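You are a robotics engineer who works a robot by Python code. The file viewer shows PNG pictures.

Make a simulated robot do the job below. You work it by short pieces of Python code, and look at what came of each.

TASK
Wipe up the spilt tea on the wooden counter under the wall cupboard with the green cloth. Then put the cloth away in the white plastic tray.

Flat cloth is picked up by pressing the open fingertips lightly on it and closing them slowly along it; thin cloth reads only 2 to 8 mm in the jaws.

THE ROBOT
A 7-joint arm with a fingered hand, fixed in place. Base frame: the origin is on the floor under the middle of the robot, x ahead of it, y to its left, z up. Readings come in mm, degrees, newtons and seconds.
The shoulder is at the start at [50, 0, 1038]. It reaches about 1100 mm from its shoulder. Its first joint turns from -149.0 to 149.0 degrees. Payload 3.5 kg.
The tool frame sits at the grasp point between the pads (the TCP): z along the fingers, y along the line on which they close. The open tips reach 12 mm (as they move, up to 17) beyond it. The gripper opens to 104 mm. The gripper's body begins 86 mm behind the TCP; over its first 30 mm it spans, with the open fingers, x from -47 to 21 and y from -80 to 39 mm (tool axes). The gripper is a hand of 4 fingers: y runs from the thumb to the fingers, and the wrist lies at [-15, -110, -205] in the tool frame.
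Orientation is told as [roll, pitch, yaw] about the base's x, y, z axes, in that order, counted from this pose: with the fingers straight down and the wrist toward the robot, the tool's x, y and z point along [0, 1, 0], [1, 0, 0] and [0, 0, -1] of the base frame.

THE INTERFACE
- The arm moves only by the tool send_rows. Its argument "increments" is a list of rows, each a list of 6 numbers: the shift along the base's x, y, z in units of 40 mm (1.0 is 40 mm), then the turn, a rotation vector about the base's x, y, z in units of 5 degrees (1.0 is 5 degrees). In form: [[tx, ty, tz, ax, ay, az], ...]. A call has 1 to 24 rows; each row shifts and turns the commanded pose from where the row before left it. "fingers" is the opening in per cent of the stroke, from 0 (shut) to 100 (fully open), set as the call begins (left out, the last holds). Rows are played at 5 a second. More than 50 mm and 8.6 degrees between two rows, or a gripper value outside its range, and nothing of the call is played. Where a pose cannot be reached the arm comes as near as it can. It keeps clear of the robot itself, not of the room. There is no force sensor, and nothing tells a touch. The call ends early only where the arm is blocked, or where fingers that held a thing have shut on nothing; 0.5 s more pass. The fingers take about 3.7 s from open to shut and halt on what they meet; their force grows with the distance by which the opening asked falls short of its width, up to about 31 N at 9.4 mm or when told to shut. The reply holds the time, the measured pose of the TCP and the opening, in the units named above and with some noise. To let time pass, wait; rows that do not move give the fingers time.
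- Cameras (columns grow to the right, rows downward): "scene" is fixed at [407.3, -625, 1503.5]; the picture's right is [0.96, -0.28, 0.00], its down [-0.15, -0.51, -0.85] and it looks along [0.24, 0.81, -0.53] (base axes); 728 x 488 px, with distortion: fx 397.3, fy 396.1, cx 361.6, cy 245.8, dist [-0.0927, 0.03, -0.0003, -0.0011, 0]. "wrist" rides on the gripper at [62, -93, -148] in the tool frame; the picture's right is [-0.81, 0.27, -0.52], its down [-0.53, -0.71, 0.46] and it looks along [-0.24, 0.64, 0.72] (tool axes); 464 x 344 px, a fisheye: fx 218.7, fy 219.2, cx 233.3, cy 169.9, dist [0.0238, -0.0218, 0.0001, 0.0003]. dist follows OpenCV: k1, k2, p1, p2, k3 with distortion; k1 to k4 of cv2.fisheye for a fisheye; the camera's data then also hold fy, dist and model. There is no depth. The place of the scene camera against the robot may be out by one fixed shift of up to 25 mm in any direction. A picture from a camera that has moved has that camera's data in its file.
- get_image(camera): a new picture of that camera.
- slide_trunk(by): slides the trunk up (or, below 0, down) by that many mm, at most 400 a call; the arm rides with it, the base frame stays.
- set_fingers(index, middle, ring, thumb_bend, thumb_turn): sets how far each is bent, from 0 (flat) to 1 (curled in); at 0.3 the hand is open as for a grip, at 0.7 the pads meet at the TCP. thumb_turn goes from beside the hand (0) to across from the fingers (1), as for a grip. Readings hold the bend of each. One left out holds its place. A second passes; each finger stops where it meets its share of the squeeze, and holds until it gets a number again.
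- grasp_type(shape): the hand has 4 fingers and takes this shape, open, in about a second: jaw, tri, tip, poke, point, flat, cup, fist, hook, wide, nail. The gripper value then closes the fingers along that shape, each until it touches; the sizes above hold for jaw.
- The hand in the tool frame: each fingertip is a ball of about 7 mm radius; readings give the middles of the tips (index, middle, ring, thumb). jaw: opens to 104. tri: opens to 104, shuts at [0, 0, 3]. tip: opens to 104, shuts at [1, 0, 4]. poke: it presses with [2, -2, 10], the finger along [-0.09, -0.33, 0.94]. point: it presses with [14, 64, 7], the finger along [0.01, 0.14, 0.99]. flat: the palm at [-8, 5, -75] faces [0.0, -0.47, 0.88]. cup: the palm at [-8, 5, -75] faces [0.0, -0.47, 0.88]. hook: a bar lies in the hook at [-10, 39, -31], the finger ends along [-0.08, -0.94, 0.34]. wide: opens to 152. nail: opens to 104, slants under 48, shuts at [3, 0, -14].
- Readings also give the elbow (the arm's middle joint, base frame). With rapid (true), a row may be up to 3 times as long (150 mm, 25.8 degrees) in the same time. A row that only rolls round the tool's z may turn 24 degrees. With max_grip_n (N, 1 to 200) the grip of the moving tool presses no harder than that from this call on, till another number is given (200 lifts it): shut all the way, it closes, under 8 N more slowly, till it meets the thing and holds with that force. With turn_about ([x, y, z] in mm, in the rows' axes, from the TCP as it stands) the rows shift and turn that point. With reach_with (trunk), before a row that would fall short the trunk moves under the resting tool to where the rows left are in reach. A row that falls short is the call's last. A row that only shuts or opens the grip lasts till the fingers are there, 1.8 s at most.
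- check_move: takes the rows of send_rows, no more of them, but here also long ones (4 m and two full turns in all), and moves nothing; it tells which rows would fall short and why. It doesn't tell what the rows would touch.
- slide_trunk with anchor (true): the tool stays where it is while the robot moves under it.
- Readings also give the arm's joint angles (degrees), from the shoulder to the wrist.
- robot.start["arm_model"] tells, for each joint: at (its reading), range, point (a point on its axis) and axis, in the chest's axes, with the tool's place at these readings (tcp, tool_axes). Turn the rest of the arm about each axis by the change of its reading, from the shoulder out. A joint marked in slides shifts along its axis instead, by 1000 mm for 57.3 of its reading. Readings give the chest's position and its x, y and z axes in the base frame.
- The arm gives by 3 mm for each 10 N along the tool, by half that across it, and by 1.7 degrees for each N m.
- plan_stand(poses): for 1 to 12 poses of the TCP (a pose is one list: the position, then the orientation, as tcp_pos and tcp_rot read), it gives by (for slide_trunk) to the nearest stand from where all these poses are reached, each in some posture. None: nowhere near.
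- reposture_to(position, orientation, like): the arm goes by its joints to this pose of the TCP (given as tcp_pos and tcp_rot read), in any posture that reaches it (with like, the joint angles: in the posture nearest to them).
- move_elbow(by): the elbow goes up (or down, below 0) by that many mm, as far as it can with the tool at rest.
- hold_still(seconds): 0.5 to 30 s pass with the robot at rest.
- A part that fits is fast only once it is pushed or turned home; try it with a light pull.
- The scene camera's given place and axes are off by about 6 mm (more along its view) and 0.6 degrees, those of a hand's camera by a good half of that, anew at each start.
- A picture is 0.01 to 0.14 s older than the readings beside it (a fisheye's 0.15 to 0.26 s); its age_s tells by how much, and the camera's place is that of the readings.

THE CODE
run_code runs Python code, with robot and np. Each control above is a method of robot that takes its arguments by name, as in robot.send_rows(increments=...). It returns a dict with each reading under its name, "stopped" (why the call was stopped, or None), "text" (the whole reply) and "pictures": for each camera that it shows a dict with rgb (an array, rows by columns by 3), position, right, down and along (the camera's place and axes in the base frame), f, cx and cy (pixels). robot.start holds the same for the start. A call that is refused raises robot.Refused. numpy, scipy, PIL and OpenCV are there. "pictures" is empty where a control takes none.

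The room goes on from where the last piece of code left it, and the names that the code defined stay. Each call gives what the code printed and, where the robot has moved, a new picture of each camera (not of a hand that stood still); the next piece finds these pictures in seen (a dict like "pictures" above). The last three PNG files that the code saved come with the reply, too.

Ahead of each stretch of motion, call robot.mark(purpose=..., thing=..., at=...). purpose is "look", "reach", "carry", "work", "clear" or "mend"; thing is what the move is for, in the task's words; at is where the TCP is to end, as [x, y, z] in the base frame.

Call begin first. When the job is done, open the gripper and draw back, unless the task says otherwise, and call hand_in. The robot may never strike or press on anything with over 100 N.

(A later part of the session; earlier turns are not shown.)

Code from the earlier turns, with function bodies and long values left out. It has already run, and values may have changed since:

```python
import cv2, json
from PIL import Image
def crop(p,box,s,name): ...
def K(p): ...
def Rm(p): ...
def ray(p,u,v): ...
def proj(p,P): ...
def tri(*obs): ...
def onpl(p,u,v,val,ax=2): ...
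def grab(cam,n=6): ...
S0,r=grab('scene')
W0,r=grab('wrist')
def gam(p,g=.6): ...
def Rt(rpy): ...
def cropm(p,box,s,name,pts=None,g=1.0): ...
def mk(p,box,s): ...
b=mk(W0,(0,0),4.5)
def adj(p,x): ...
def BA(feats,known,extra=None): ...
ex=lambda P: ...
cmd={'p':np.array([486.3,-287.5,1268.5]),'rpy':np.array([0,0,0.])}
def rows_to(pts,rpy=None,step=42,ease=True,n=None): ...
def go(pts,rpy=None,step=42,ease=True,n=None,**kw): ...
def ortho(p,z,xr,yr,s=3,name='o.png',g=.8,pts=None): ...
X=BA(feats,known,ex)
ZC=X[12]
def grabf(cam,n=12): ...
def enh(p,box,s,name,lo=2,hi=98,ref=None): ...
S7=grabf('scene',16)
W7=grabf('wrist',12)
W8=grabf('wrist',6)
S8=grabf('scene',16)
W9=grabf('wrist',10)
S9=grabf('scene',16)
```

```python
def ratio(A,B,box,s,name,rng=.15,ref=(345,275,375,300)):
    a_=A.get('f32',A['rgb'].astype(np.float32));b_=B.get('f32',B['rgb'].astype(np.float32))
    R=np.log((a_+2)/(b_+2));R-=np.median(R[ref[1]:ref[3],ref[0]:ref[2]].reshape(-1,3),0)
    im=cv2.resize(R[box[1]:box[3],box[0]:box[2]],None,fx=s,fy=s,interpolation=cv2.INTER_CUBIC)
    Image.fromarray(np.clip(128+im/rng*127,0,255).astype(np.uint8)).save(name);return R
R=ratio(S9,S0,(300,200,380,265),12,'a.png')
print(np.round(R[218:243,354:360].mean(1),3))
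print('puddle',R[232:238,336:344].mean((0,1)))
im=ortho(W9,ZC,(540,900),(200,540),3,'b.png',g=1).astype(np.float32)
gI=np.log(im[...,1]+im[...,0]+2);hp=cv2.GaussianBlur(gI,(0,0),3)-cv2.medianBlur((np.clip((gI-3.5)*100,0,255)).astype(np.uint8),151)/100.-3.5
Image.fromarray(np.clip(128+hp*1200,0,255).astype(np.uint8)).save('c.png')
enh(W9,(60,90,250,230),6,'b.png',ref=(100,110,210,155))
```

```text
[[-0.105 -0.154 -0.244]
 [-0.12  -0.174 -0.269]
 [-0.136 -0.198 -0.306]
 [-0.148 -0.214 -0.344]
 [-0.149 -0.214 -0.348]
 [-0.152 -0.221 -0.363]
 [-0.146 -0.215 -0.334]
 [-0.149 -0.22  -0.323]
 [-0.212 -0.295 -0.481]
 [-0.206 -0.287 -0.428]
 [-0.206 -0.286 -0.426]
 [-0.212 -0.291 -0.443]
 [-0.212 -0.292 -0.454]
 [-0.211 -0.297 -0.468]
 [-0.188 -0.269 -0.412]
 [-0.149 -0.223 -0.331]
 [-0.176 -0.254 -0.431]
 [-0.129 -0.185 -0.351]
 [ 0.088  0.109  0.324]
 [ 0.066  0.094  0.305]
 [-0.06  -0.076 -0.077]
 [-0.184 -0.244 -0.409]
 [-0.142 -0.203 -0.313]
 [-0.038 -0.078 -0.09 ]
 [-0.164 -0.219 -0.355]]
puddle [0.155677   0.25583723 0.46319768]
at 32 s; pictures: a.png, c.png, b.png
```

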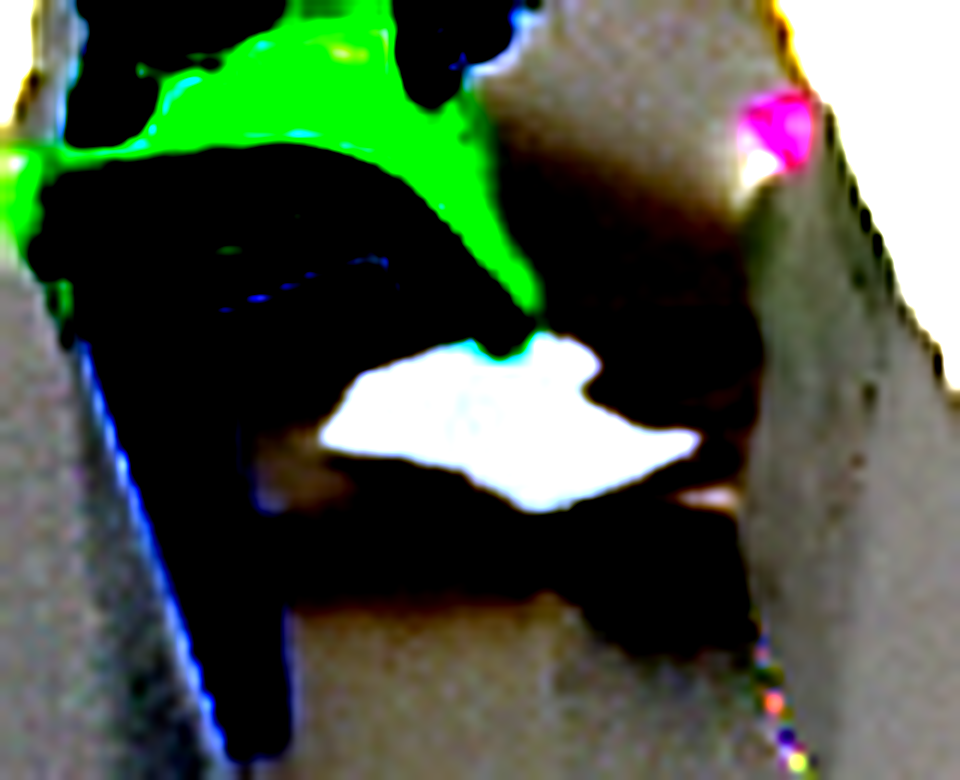

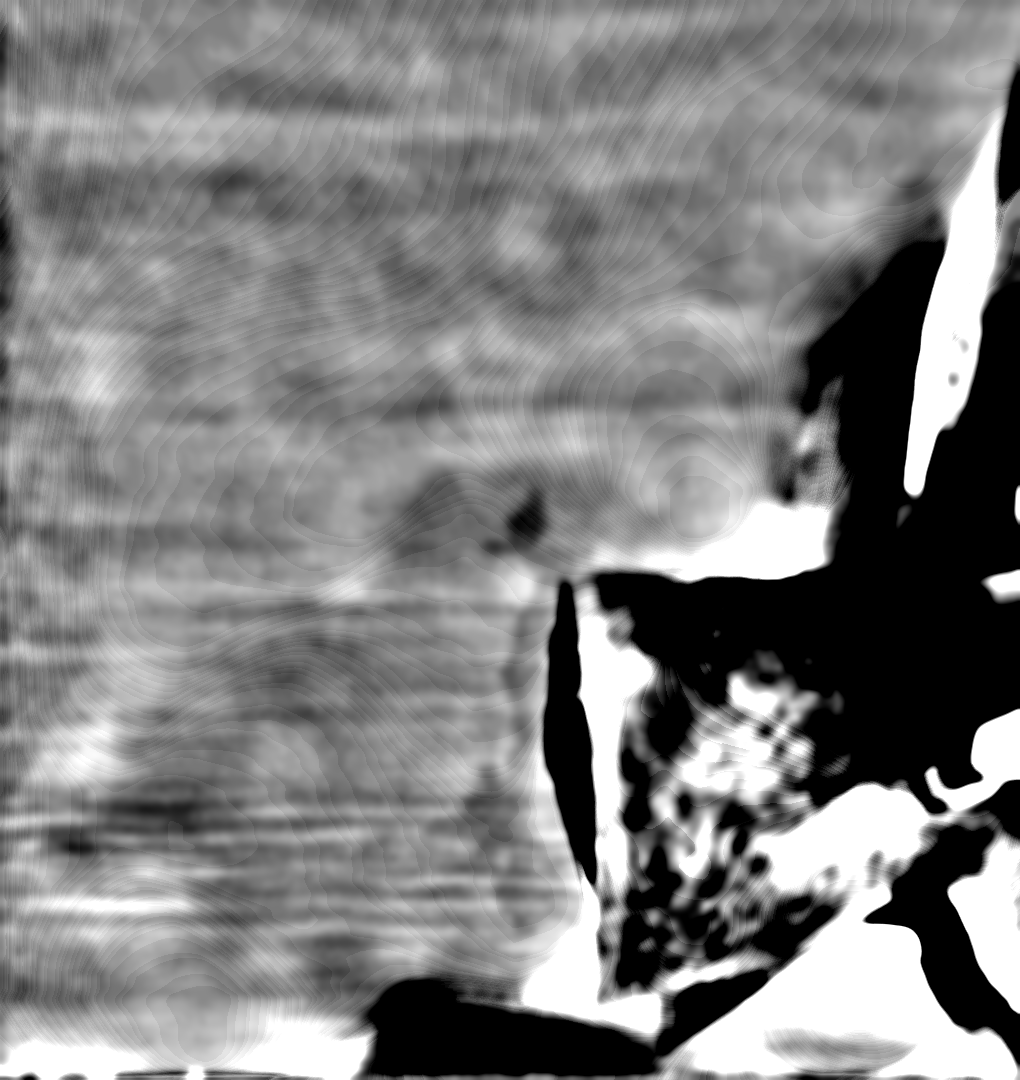

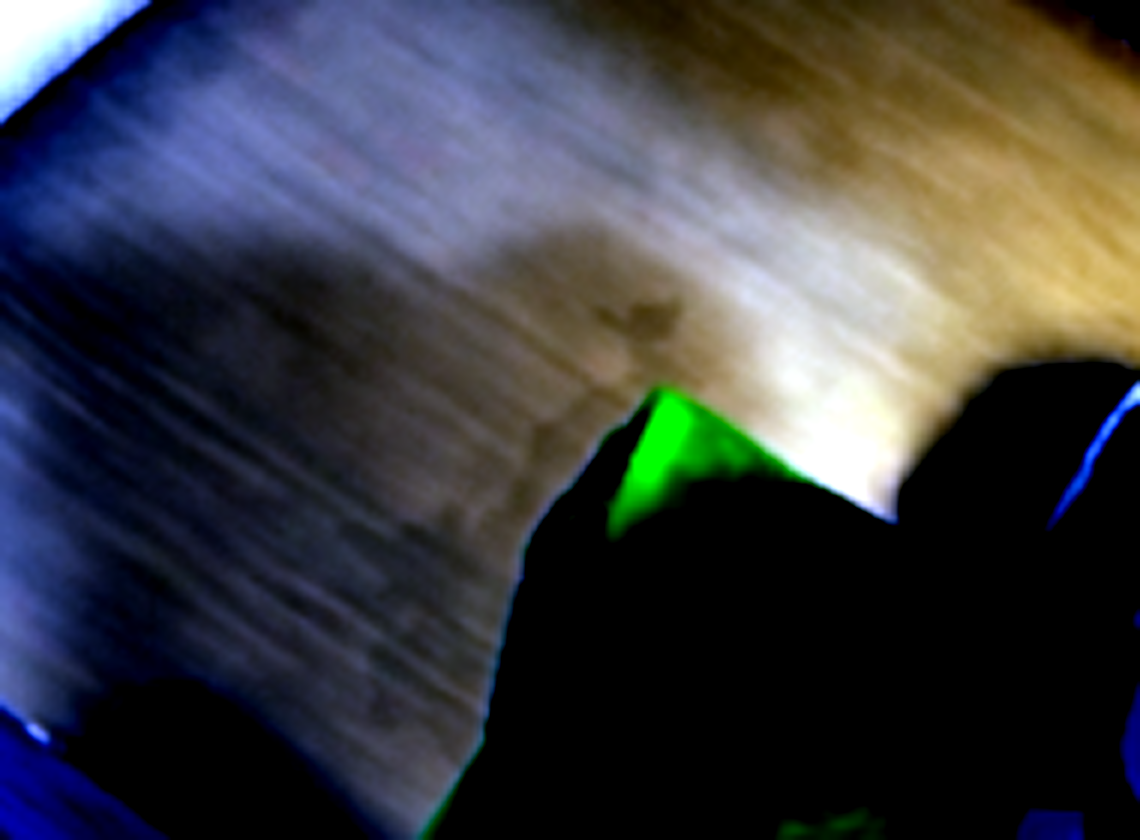

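```python
def hp_(A,box,s):
    L=np.log(A['f32'][...,:2].sum(2)+2);return L
box=(310,215,365,255)
def show(L,rng,c0=None):
    x=L[box[1]:box[3],box[0]:box[2]];c0=np.median(L[230:242,326:340]) if c0 is None else c0
    return np.clip(128+(cv2.resize(x,None,fx=11,fy=11,interpolation=cv2.INTER_CUBIC)-c0)/rng*127,0,255).astype(np.uint8)
L7,L8,L9=[hp_(s,box,1) for s in(S7,S8,S9)]
L0=np.log(S0['rgb'].astype(np.float32)[...,:2].sum(2)+2)
Image.fromarray(np.vstack([np.hstack([show(L7,.2),show(L8,.2)]),np.hstack([show(L8-L7,.1),show(L9,.2)])])).save('a.png')
s9=mk(S9,(280,150),4);Sa=adj(S9,X);Wa=adj(W0,X)
T=lambda o1,o2:tri((Sa,)+o1[1:],(Wa,)+o2[1:])
print('collar',T(s9(986,555),b(895,462)),'floor corner',T(s9(815,497),b(610,383)))
ortho(W0,906,(660,1000),(-300,120),2.5,'b.png');ortho(S9,906,(660,1000),(-300,120),2.5,'c.png');
```

```text
collar (array([ 839. , -190.5, 1056.4]), [0.1, 0.1]) floor corner (array([913.9,  33.3, 912.3]), [0.4, 0.4])
at 32 s; pictures: a.png, b.png, c.png
```

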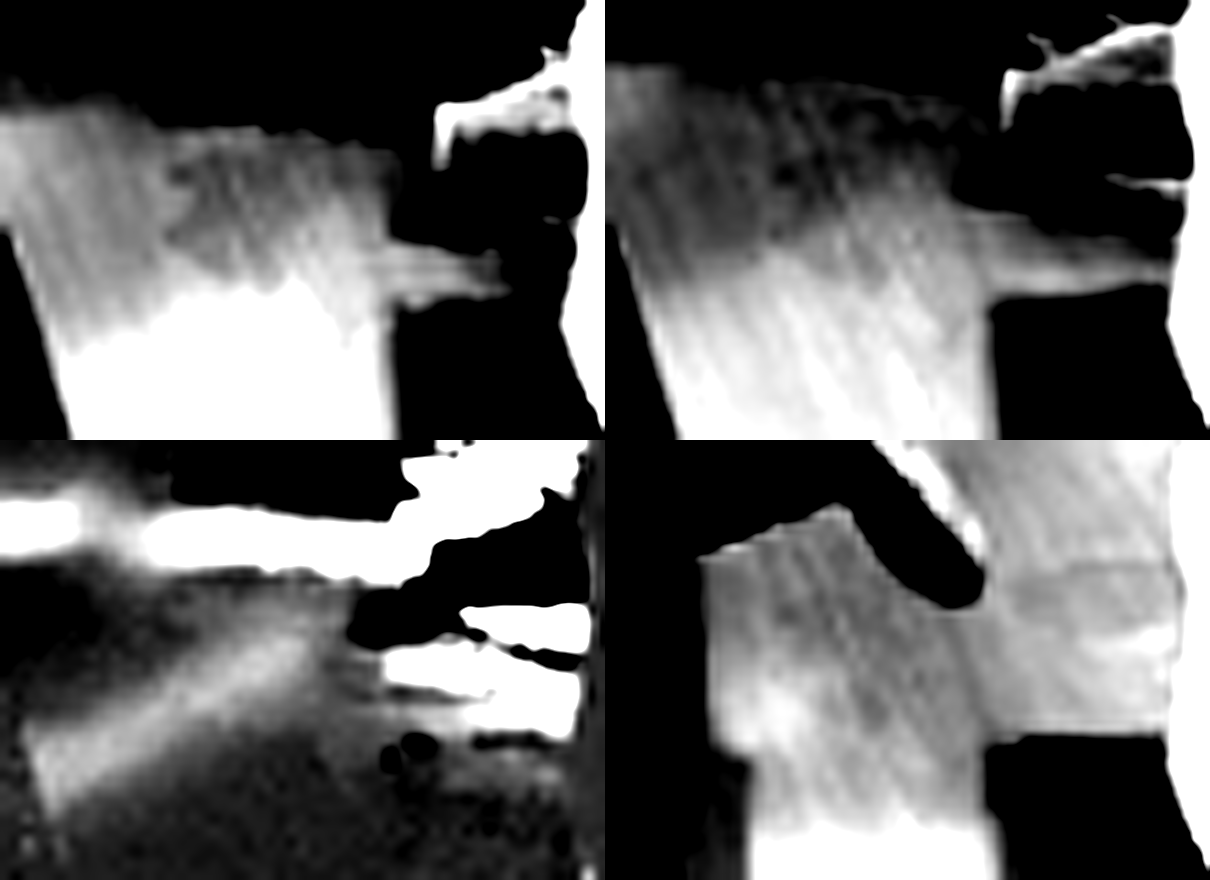

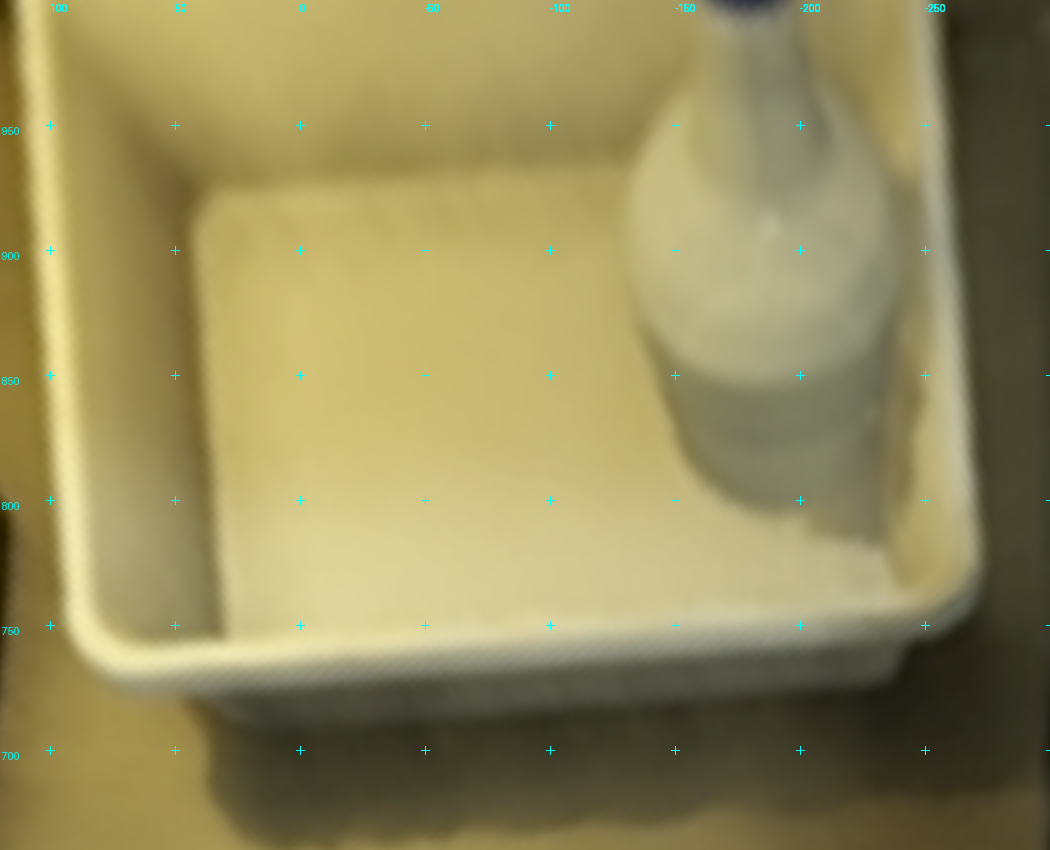

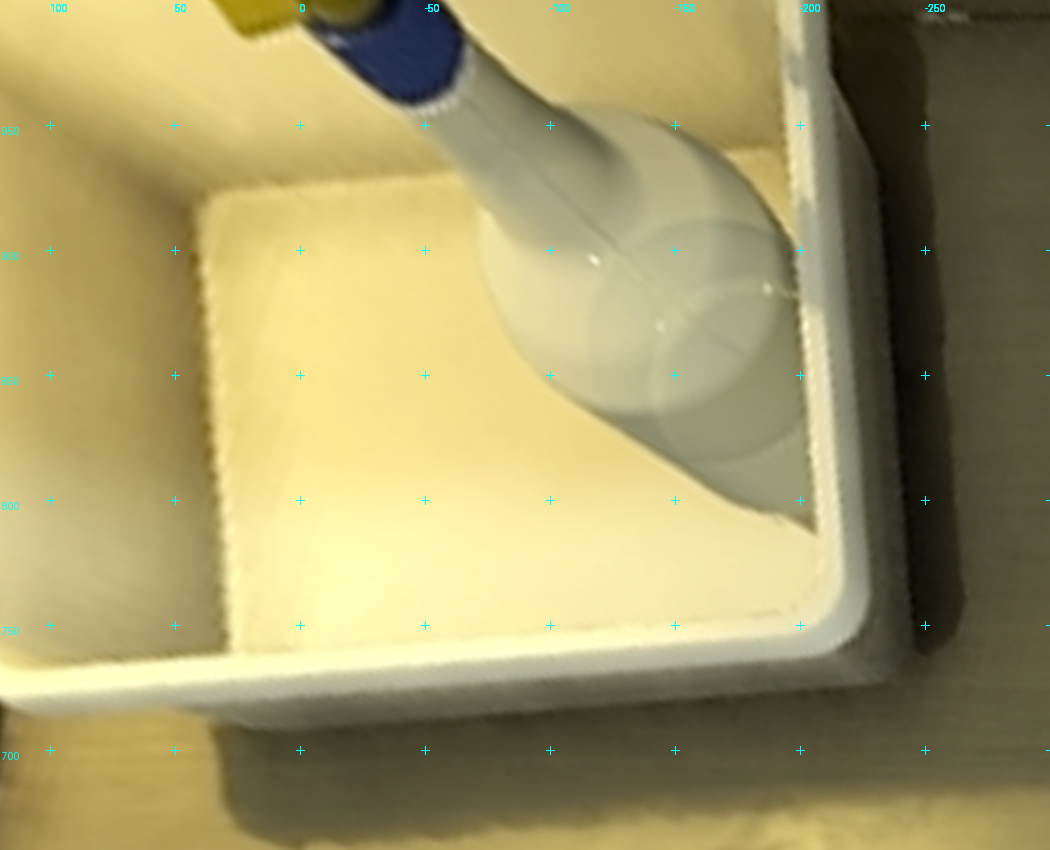

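```python
robot.mark(purpose='carry',thing='green cloth',at=[828,-47,937])
r=go([[580,175,1048],[598,55,1056],[700,-28,1056],[795,-46,1040],[826,-47,995]],rpy=[0,0,4],step=38)
W10=grabf('wrist',3);S10=grabf('scene',12)
cropm(W10,(0,20,380,344),3.2,'a.png',None,.8)
cropm(S10,(280,150,610,400),4,'b.png',None,.8)
R=ratio(S10,S0,(300,200,380,265),12,'c.png',rng=.25,ref=(315,208,345,218))
```

```text
cmd [826. -47. 995.] [0. 0. 4.] stopped None
clock: 36.4
tcp_pos: [826.5, -47.6, 995.7]
tcp_rot: [-0.1, 0.1, 3.8]
opening: 0.0
shape: jaw
bend: [0.69, 0.7, 0.71, 0.62, 1.0]
fingertips: [[7.5, 4.8, 5.0], [-10.2, 4.3, 6.1], [-28.0, 1.0, 0.5], [0.8, -19.8, 3.3]]
joint angles: [6.0, 103.6, 8.4, 8.2, 6.4, -67.2, -10.4]
elbow: [621.1, -60.4, 1177.1]
joints allow a turn about the tool's z of: [110.0, -60.0]
trunk travel left (down, up): [-523.0, 187.0]
chest position: [1.5, -0.2, 1036.5]
chest axes: [[1.0, 0.0, 0.0002], [0.0, 1.0, -0.0003], [-0.0002, 0.0003, 1.0]]
at 36 s; pictures: scene, wrist, a.png, b.png, c.png
```

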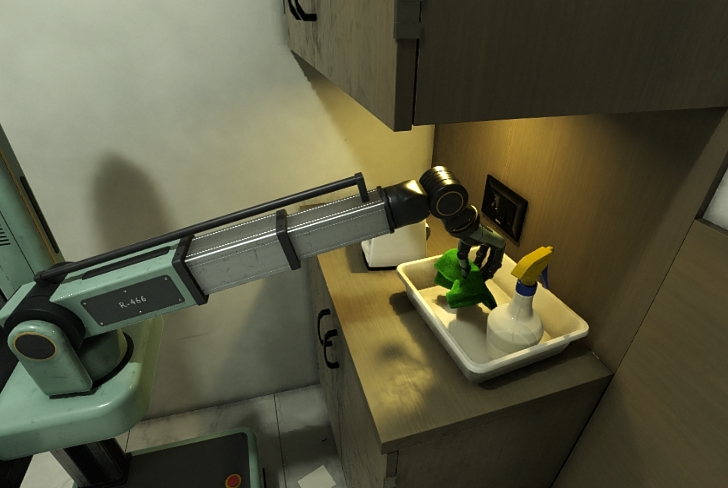

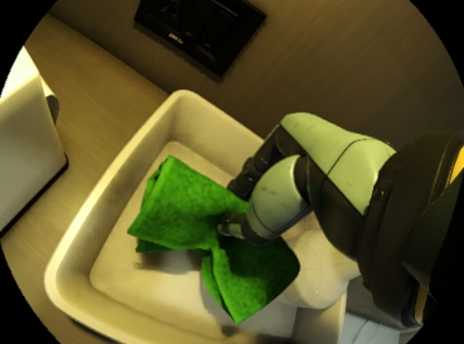

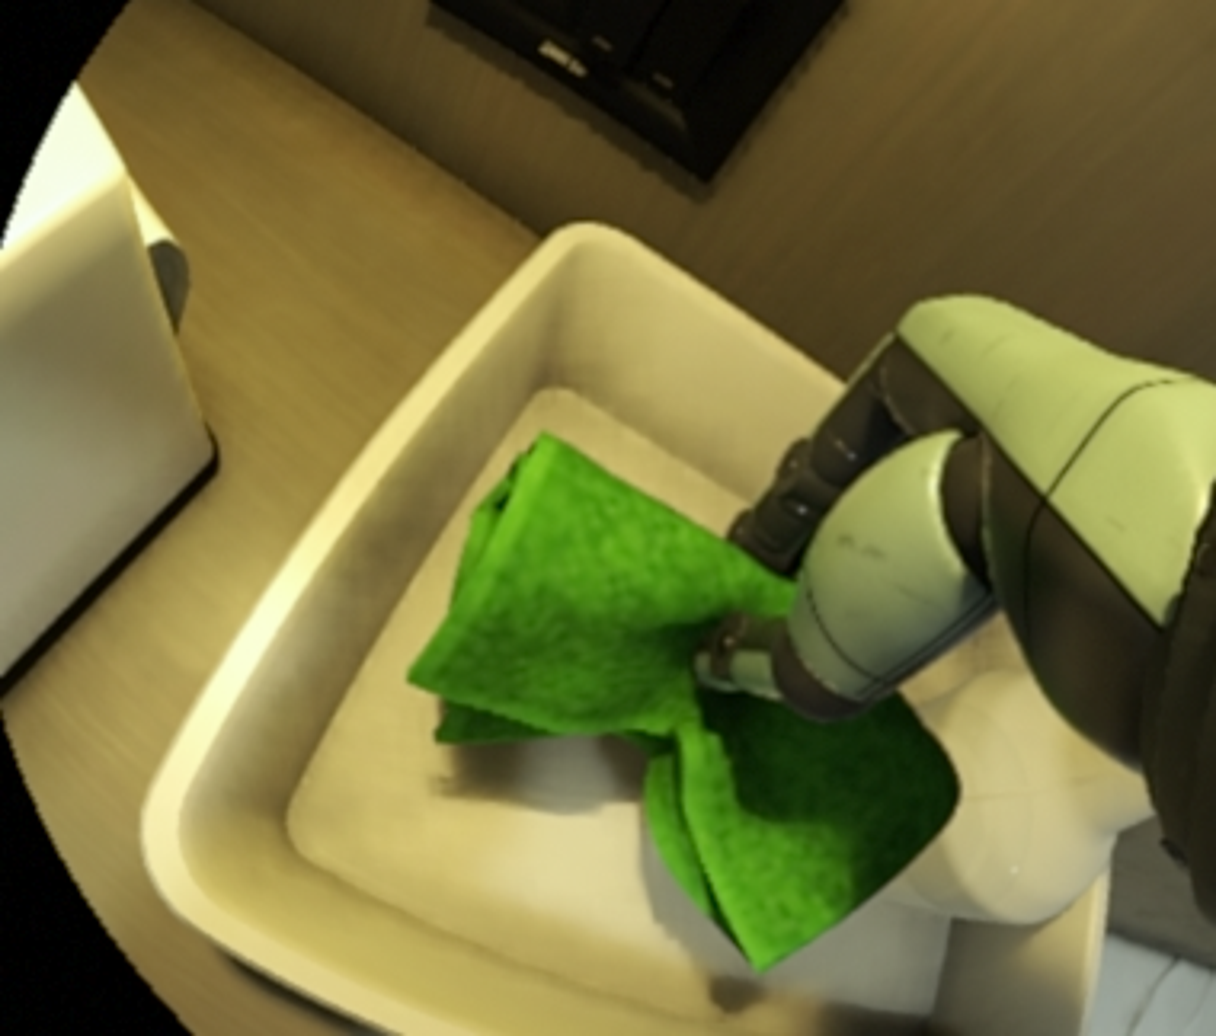

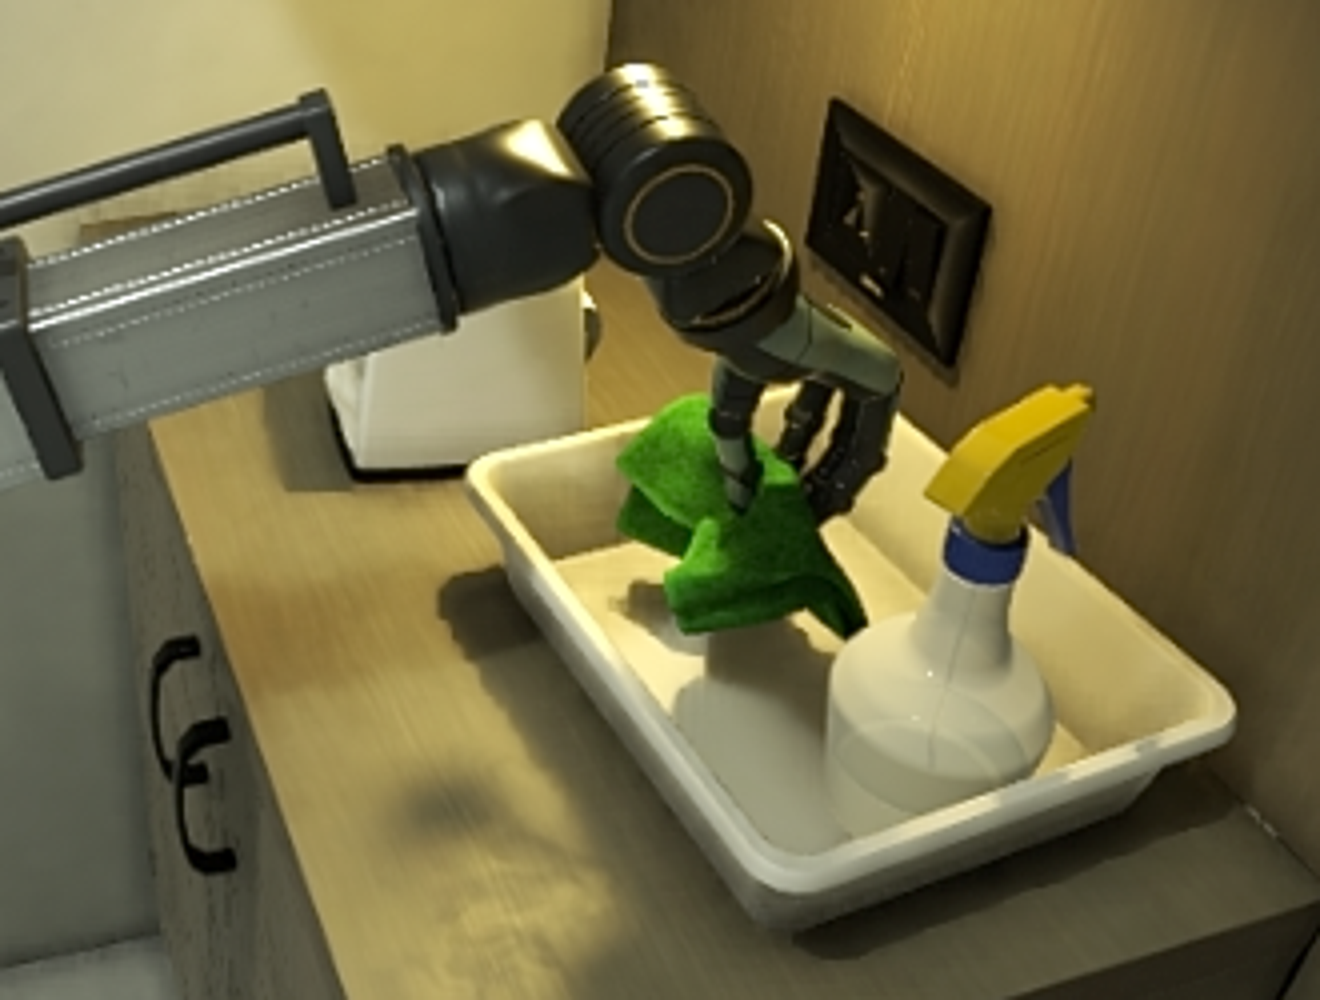

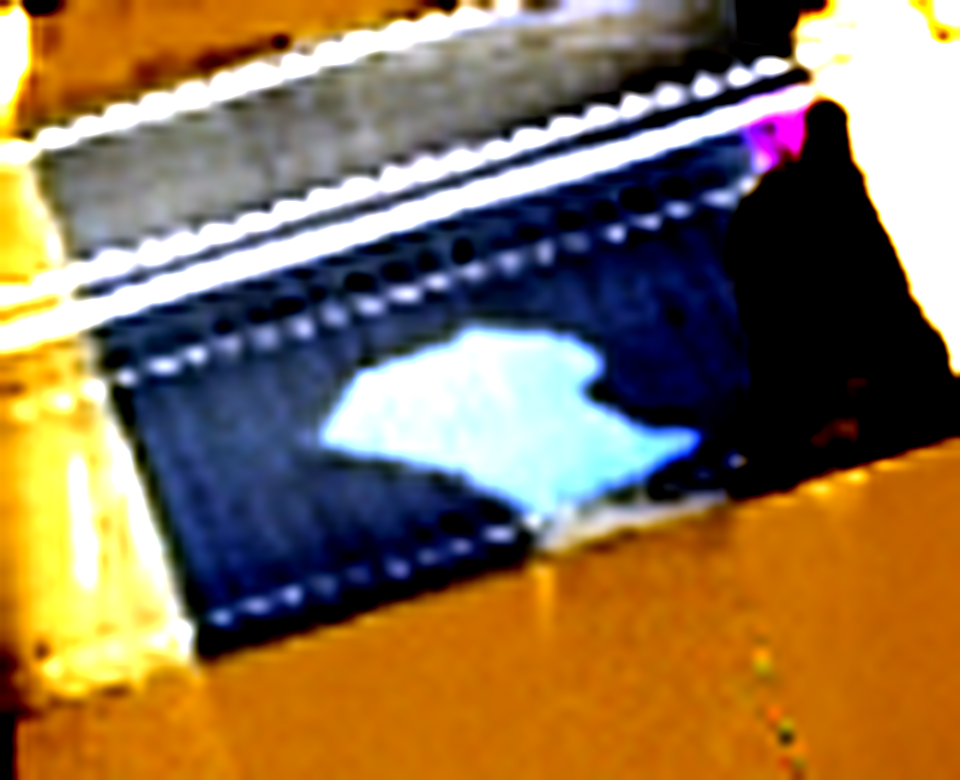

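```python
robot.mark(purpose='carry',thing='green cloth',at=[828,-46,938])
r=go([[828,-46,938]],step=16)
robot.mark(purpose='clear',thing='green cloth',at=[826,-46,965])
rows=[[0,0,0.02,0,0,0]]*5+[[-.01,0,0.115,0,0,0]]*5
r=robot.send_rows(increments=rows,fingers=80);cmd['p']=cmd['p']+np.sum(rows,0)[:3]*40;print(cmd,r['text'])
W11=grabf('wrist',3);S11=grabf('scene',3)
cropm(W11,(0,20,380,344),3.2,'a.png',None,.8)
cropm(S11,(280,150,610,400),4,'b.png',None,.8)
```

```text
cmd [828. -46. 938.] [0. 0. 4.] stopped None
clock: 38.8
tcp_pos: [828.5, -46.0, 938.0]
tcp_rot: [-0.1, 0.2, 3.8]
opening: 0.0
shape: jaw
bend: [0.69, 0.7, 0.71, 0.62, 1.0]
fingertips: [[7.5, 4.8, 5.0], [-10.2, 4.3, 6.1], [-28.0, 1.0, 0.5], [0.8, -19.8, 3.3]]
joint angles: [5.9, 98.9, 8.2, 8.0, 6.6, -62.5, -10.9]
elbow: [623.5, -57.6, 1125.2]
joints allow a turn about the tool's z of: [120.0, -70.0]
trunk travel left (down, up): [-523.0, 187.0]
chest position: [1.5, -0.2, 1036.5]
chest axes: [[1.0, 0.0, 0.0002], [0.0, 1.0, -0.0003], [-0.0002, 0.0003, 1.0]]
{'p': array([826., -46., 965.]), 'rpy': array([0., 0., 4.])} clock: 41.9
tcp_pos: [827.5, -45.7, 963.4]
tcp_rot: [-0.1, 0.2, 3.8]
opening: 85.0
shape: jaw
bend: [0.38, 0.38, 0.38, 0.37, 0.98]
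fingertips: [[6.3, 48.4, 4.1], [-11.3, 49.0, 3.7], [-27.3, 48.7, -0.6], [-0.2, -49.6, 2.3]]
joint angles: [5.9, 101.1, 8.3, 8.1, 6.5, -64.8, -10.7]
elbow: [625.7, -58.0, 1151.2]
joints allow a turn about the tool's z of: [120.0, -60.0]
trunk travel left (down, up): [-523.0, 187.0]
chest position: [1.6, -0.2, 1036.5]
chest axes: [[1.0, 0.0, 0.0001], [0.0, 1.0, -0.0003], [-0.0001, 0.0003, 1.0]]
at 42 s; pictures: scene, wrist, a.png, b.png
```

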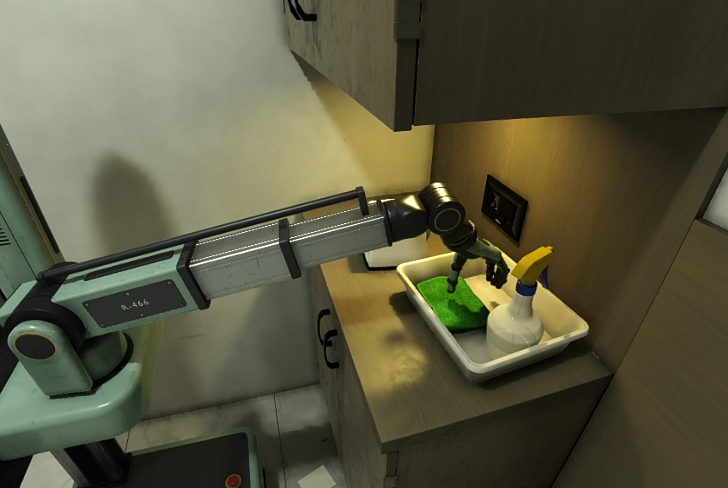

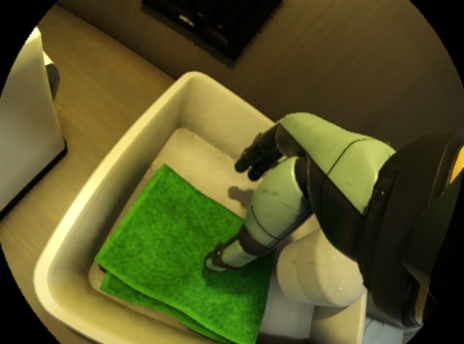

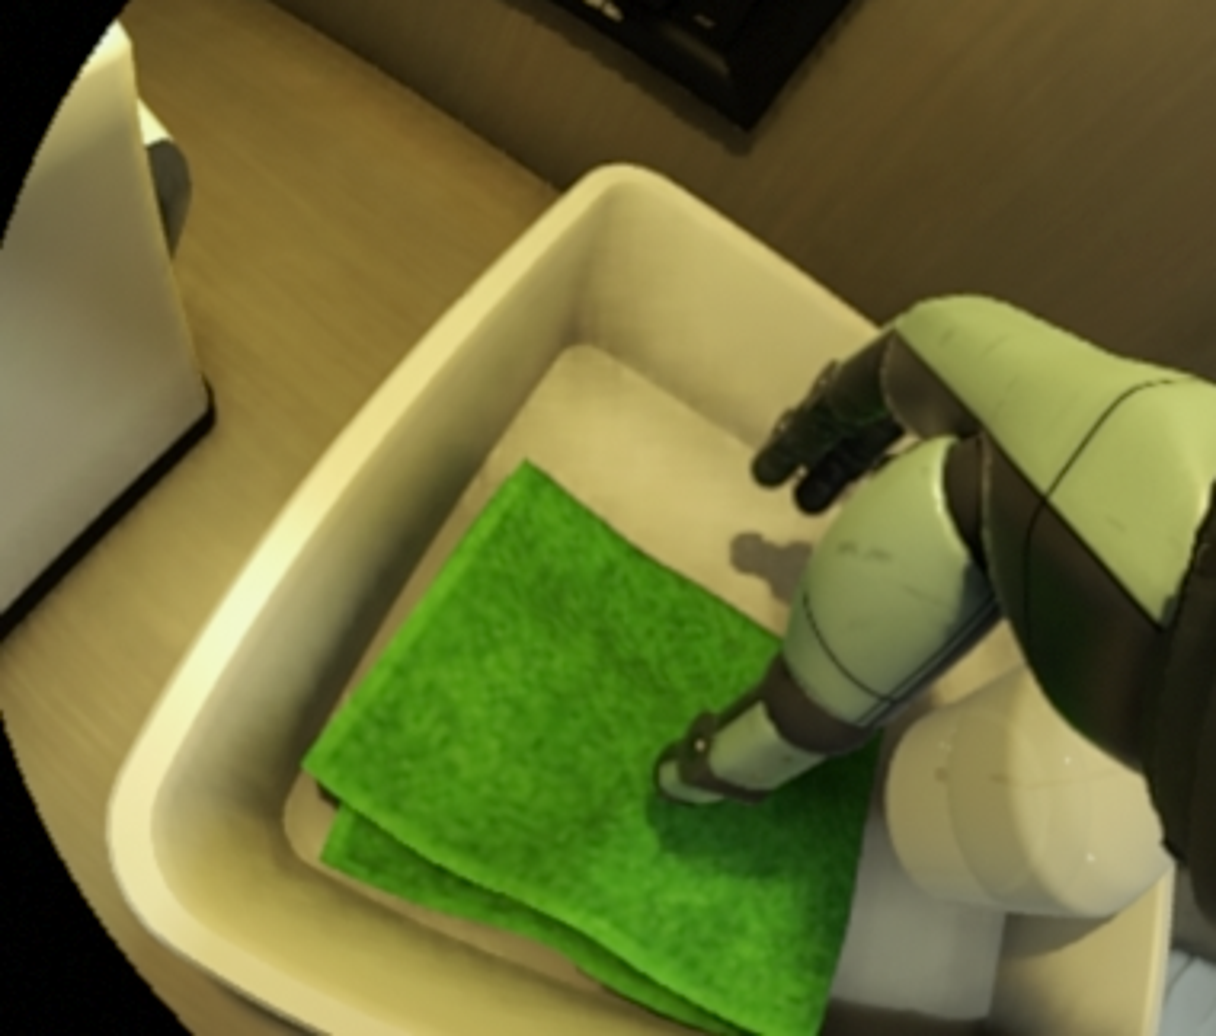

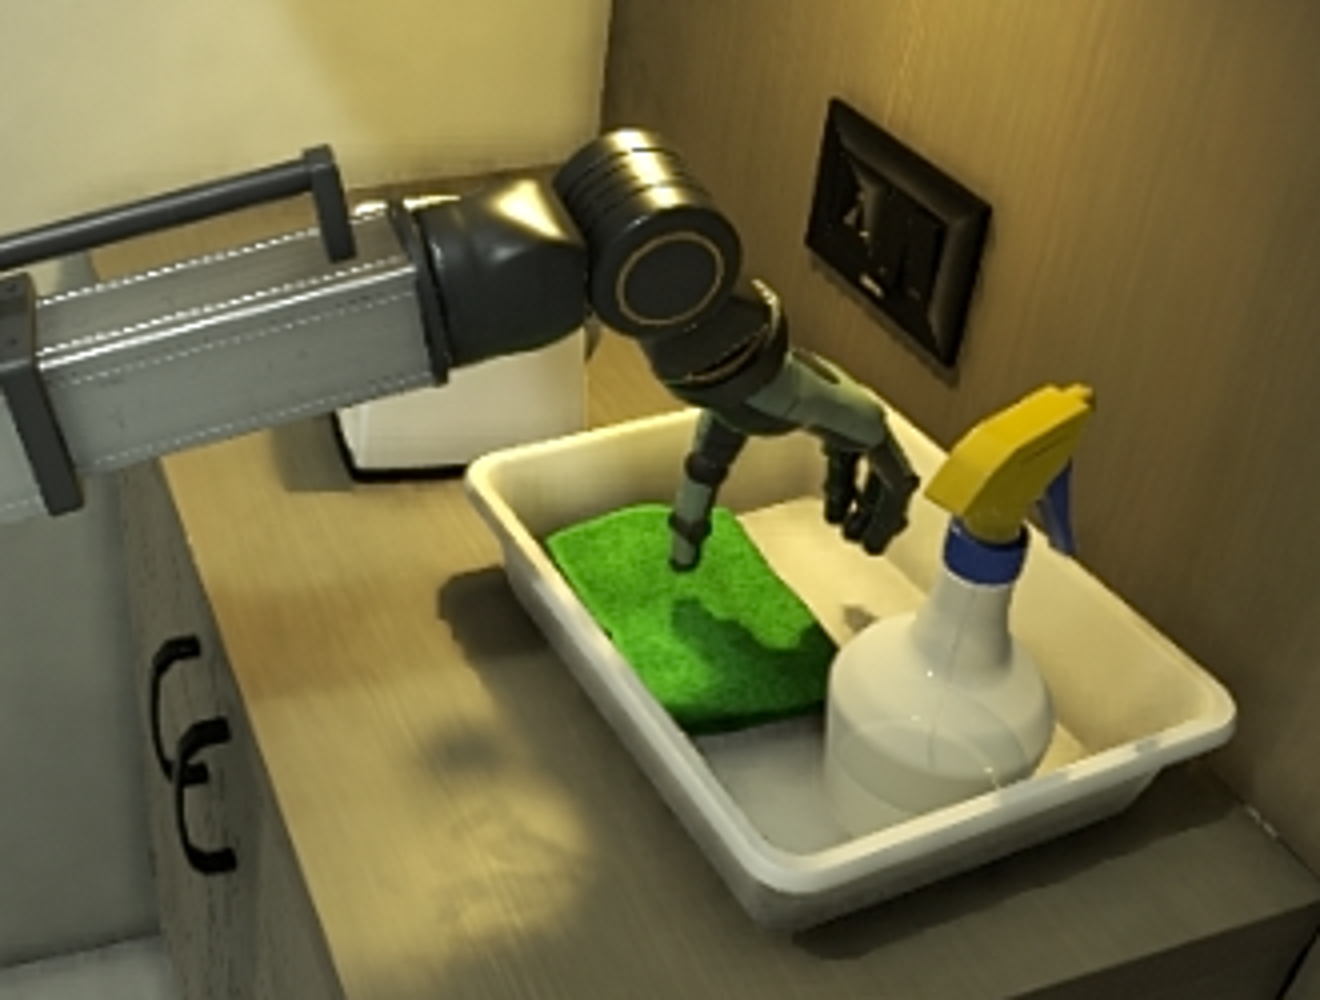

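```python
robot.mark(purpose='clear',thing='green cloth',at=[510,-25,1175])
r=go([[808,-45,1018],[700,-40,1055],[590,-32,1100],[510,-25,1175]],step=40,fingers=100)
W12=grabf('wrist',10);S12=grabf('scene',14)
cropm(W12,(0,20,300,300),4,'a.png',None,.8)
cropm(S12,(280,150,610,400),4,'b.png',None,.8)
R=ratio(S12,S0,(290,170,610,400),4,'c.png',rng=.3,ref=(430,200,450,230))
```

```text
cmd [ 510.  -25. 1175.] [0. 0. 4.] stopped None
clock: 45.5
tcp_pos: [511.8, -25.7, 1175.1]
tcp_rot: [-0.1, 0.2, 3.8]
opening: 100.8
shape: jaw
bend: [0.32, 0.3, 0.3, 0.3, 0.97]
fingertips: [[6.3, 57.4, 2.4], [-10.4, 58.5, 3.8], [-28.2, 59.1, 0.0], [0.2, -59.3, 2.0]]
joint angles: [7.8, 133.8, 2.8, 2.6, 7.0, -97.4, -8.5]
elbow: [330.7, -37.6, 1310.7]
joints allow a turn about the tool's z of: [70.0, -50.0]
trunk travel left (down, up): [-523.0, 187.0]
chest position: [1.1, -0.2, 1036.5]
chest axes: [[1.0, 0.0, 0.0006], [0.0, 1.0, -0.0003], [-0.0006, 0.0003, 1.0]]
at 46 s; pictures: scene, wrist, a.png, b.png, c.png
```

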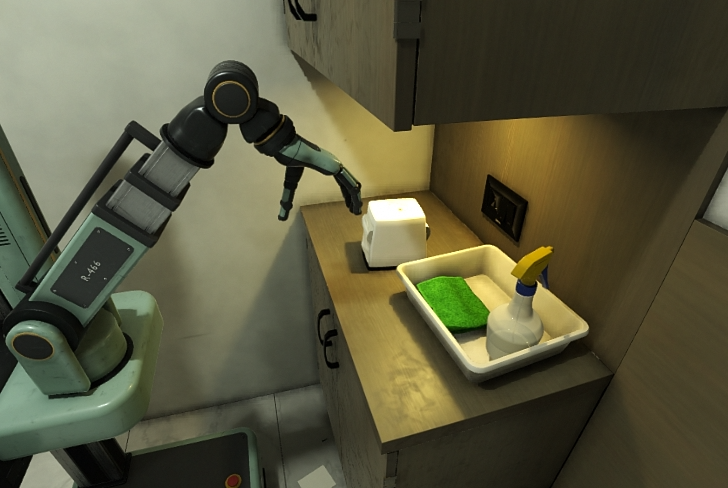

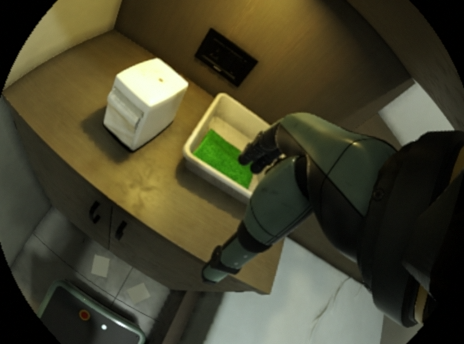

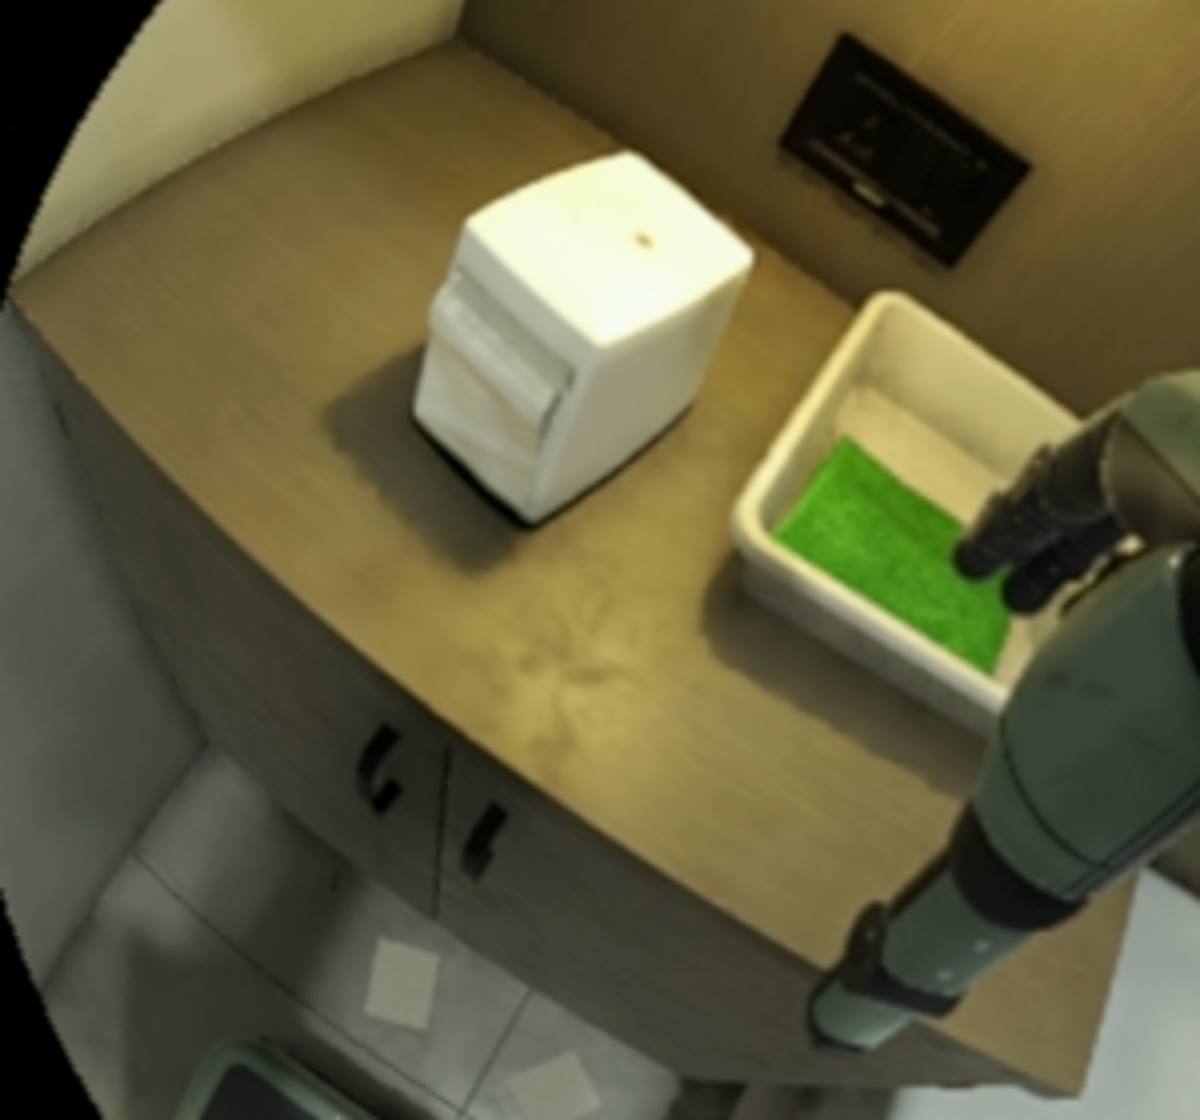

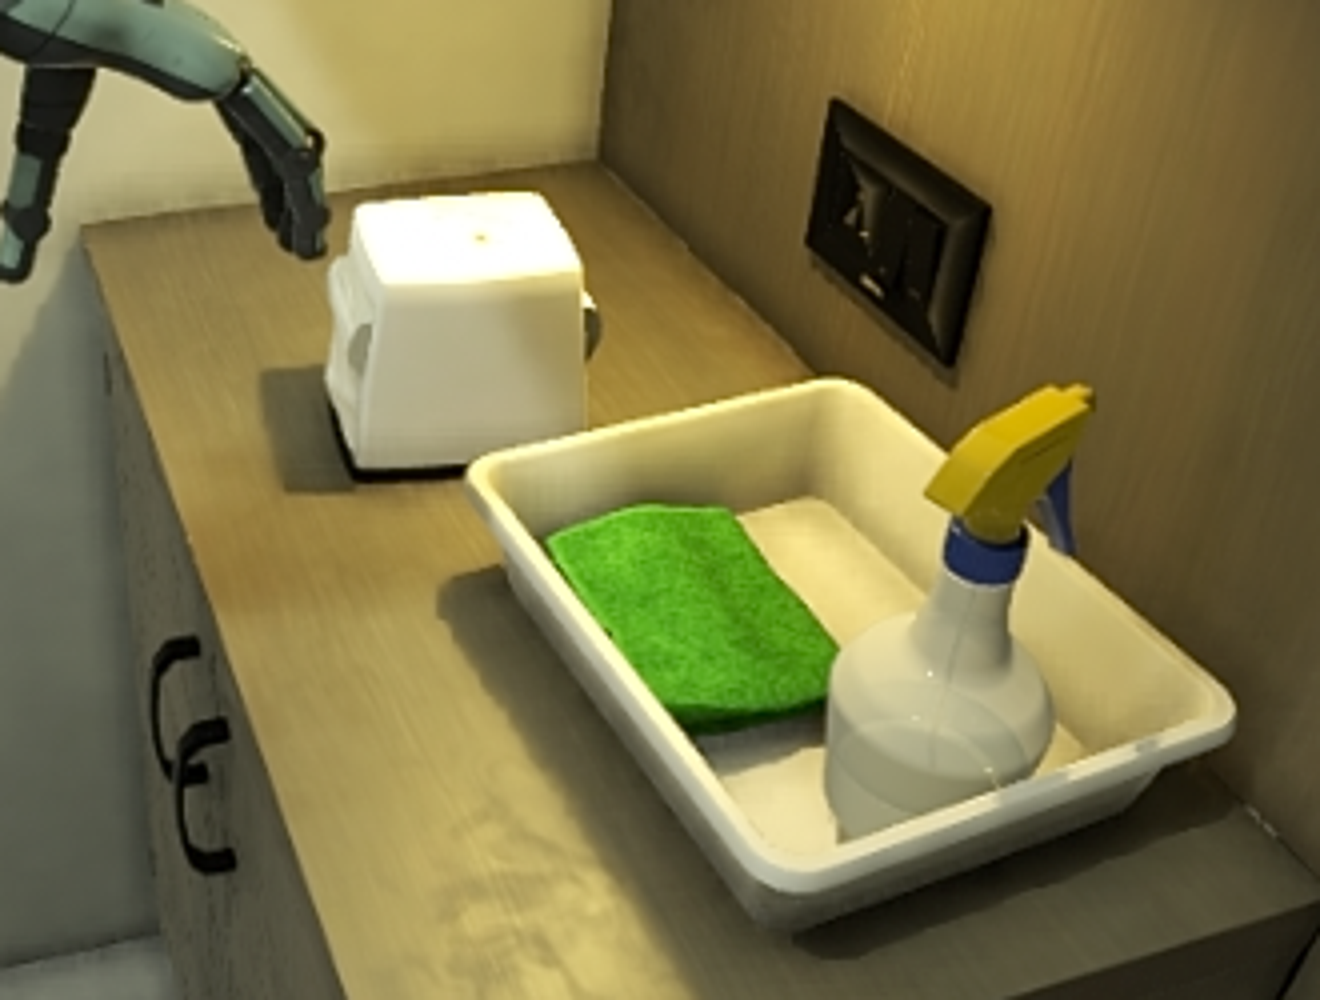

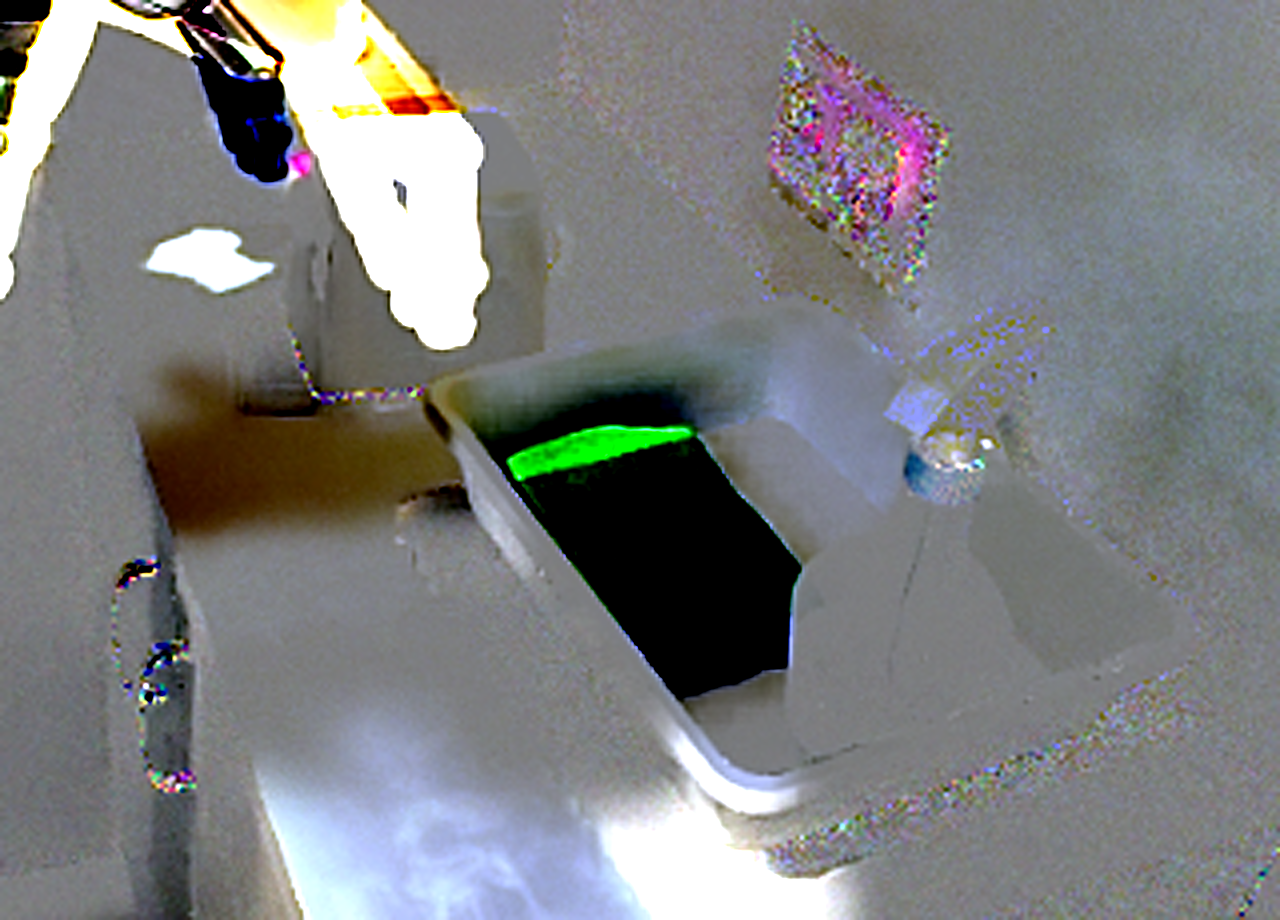

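Request:
hand_in()

```text
Handed in.
```

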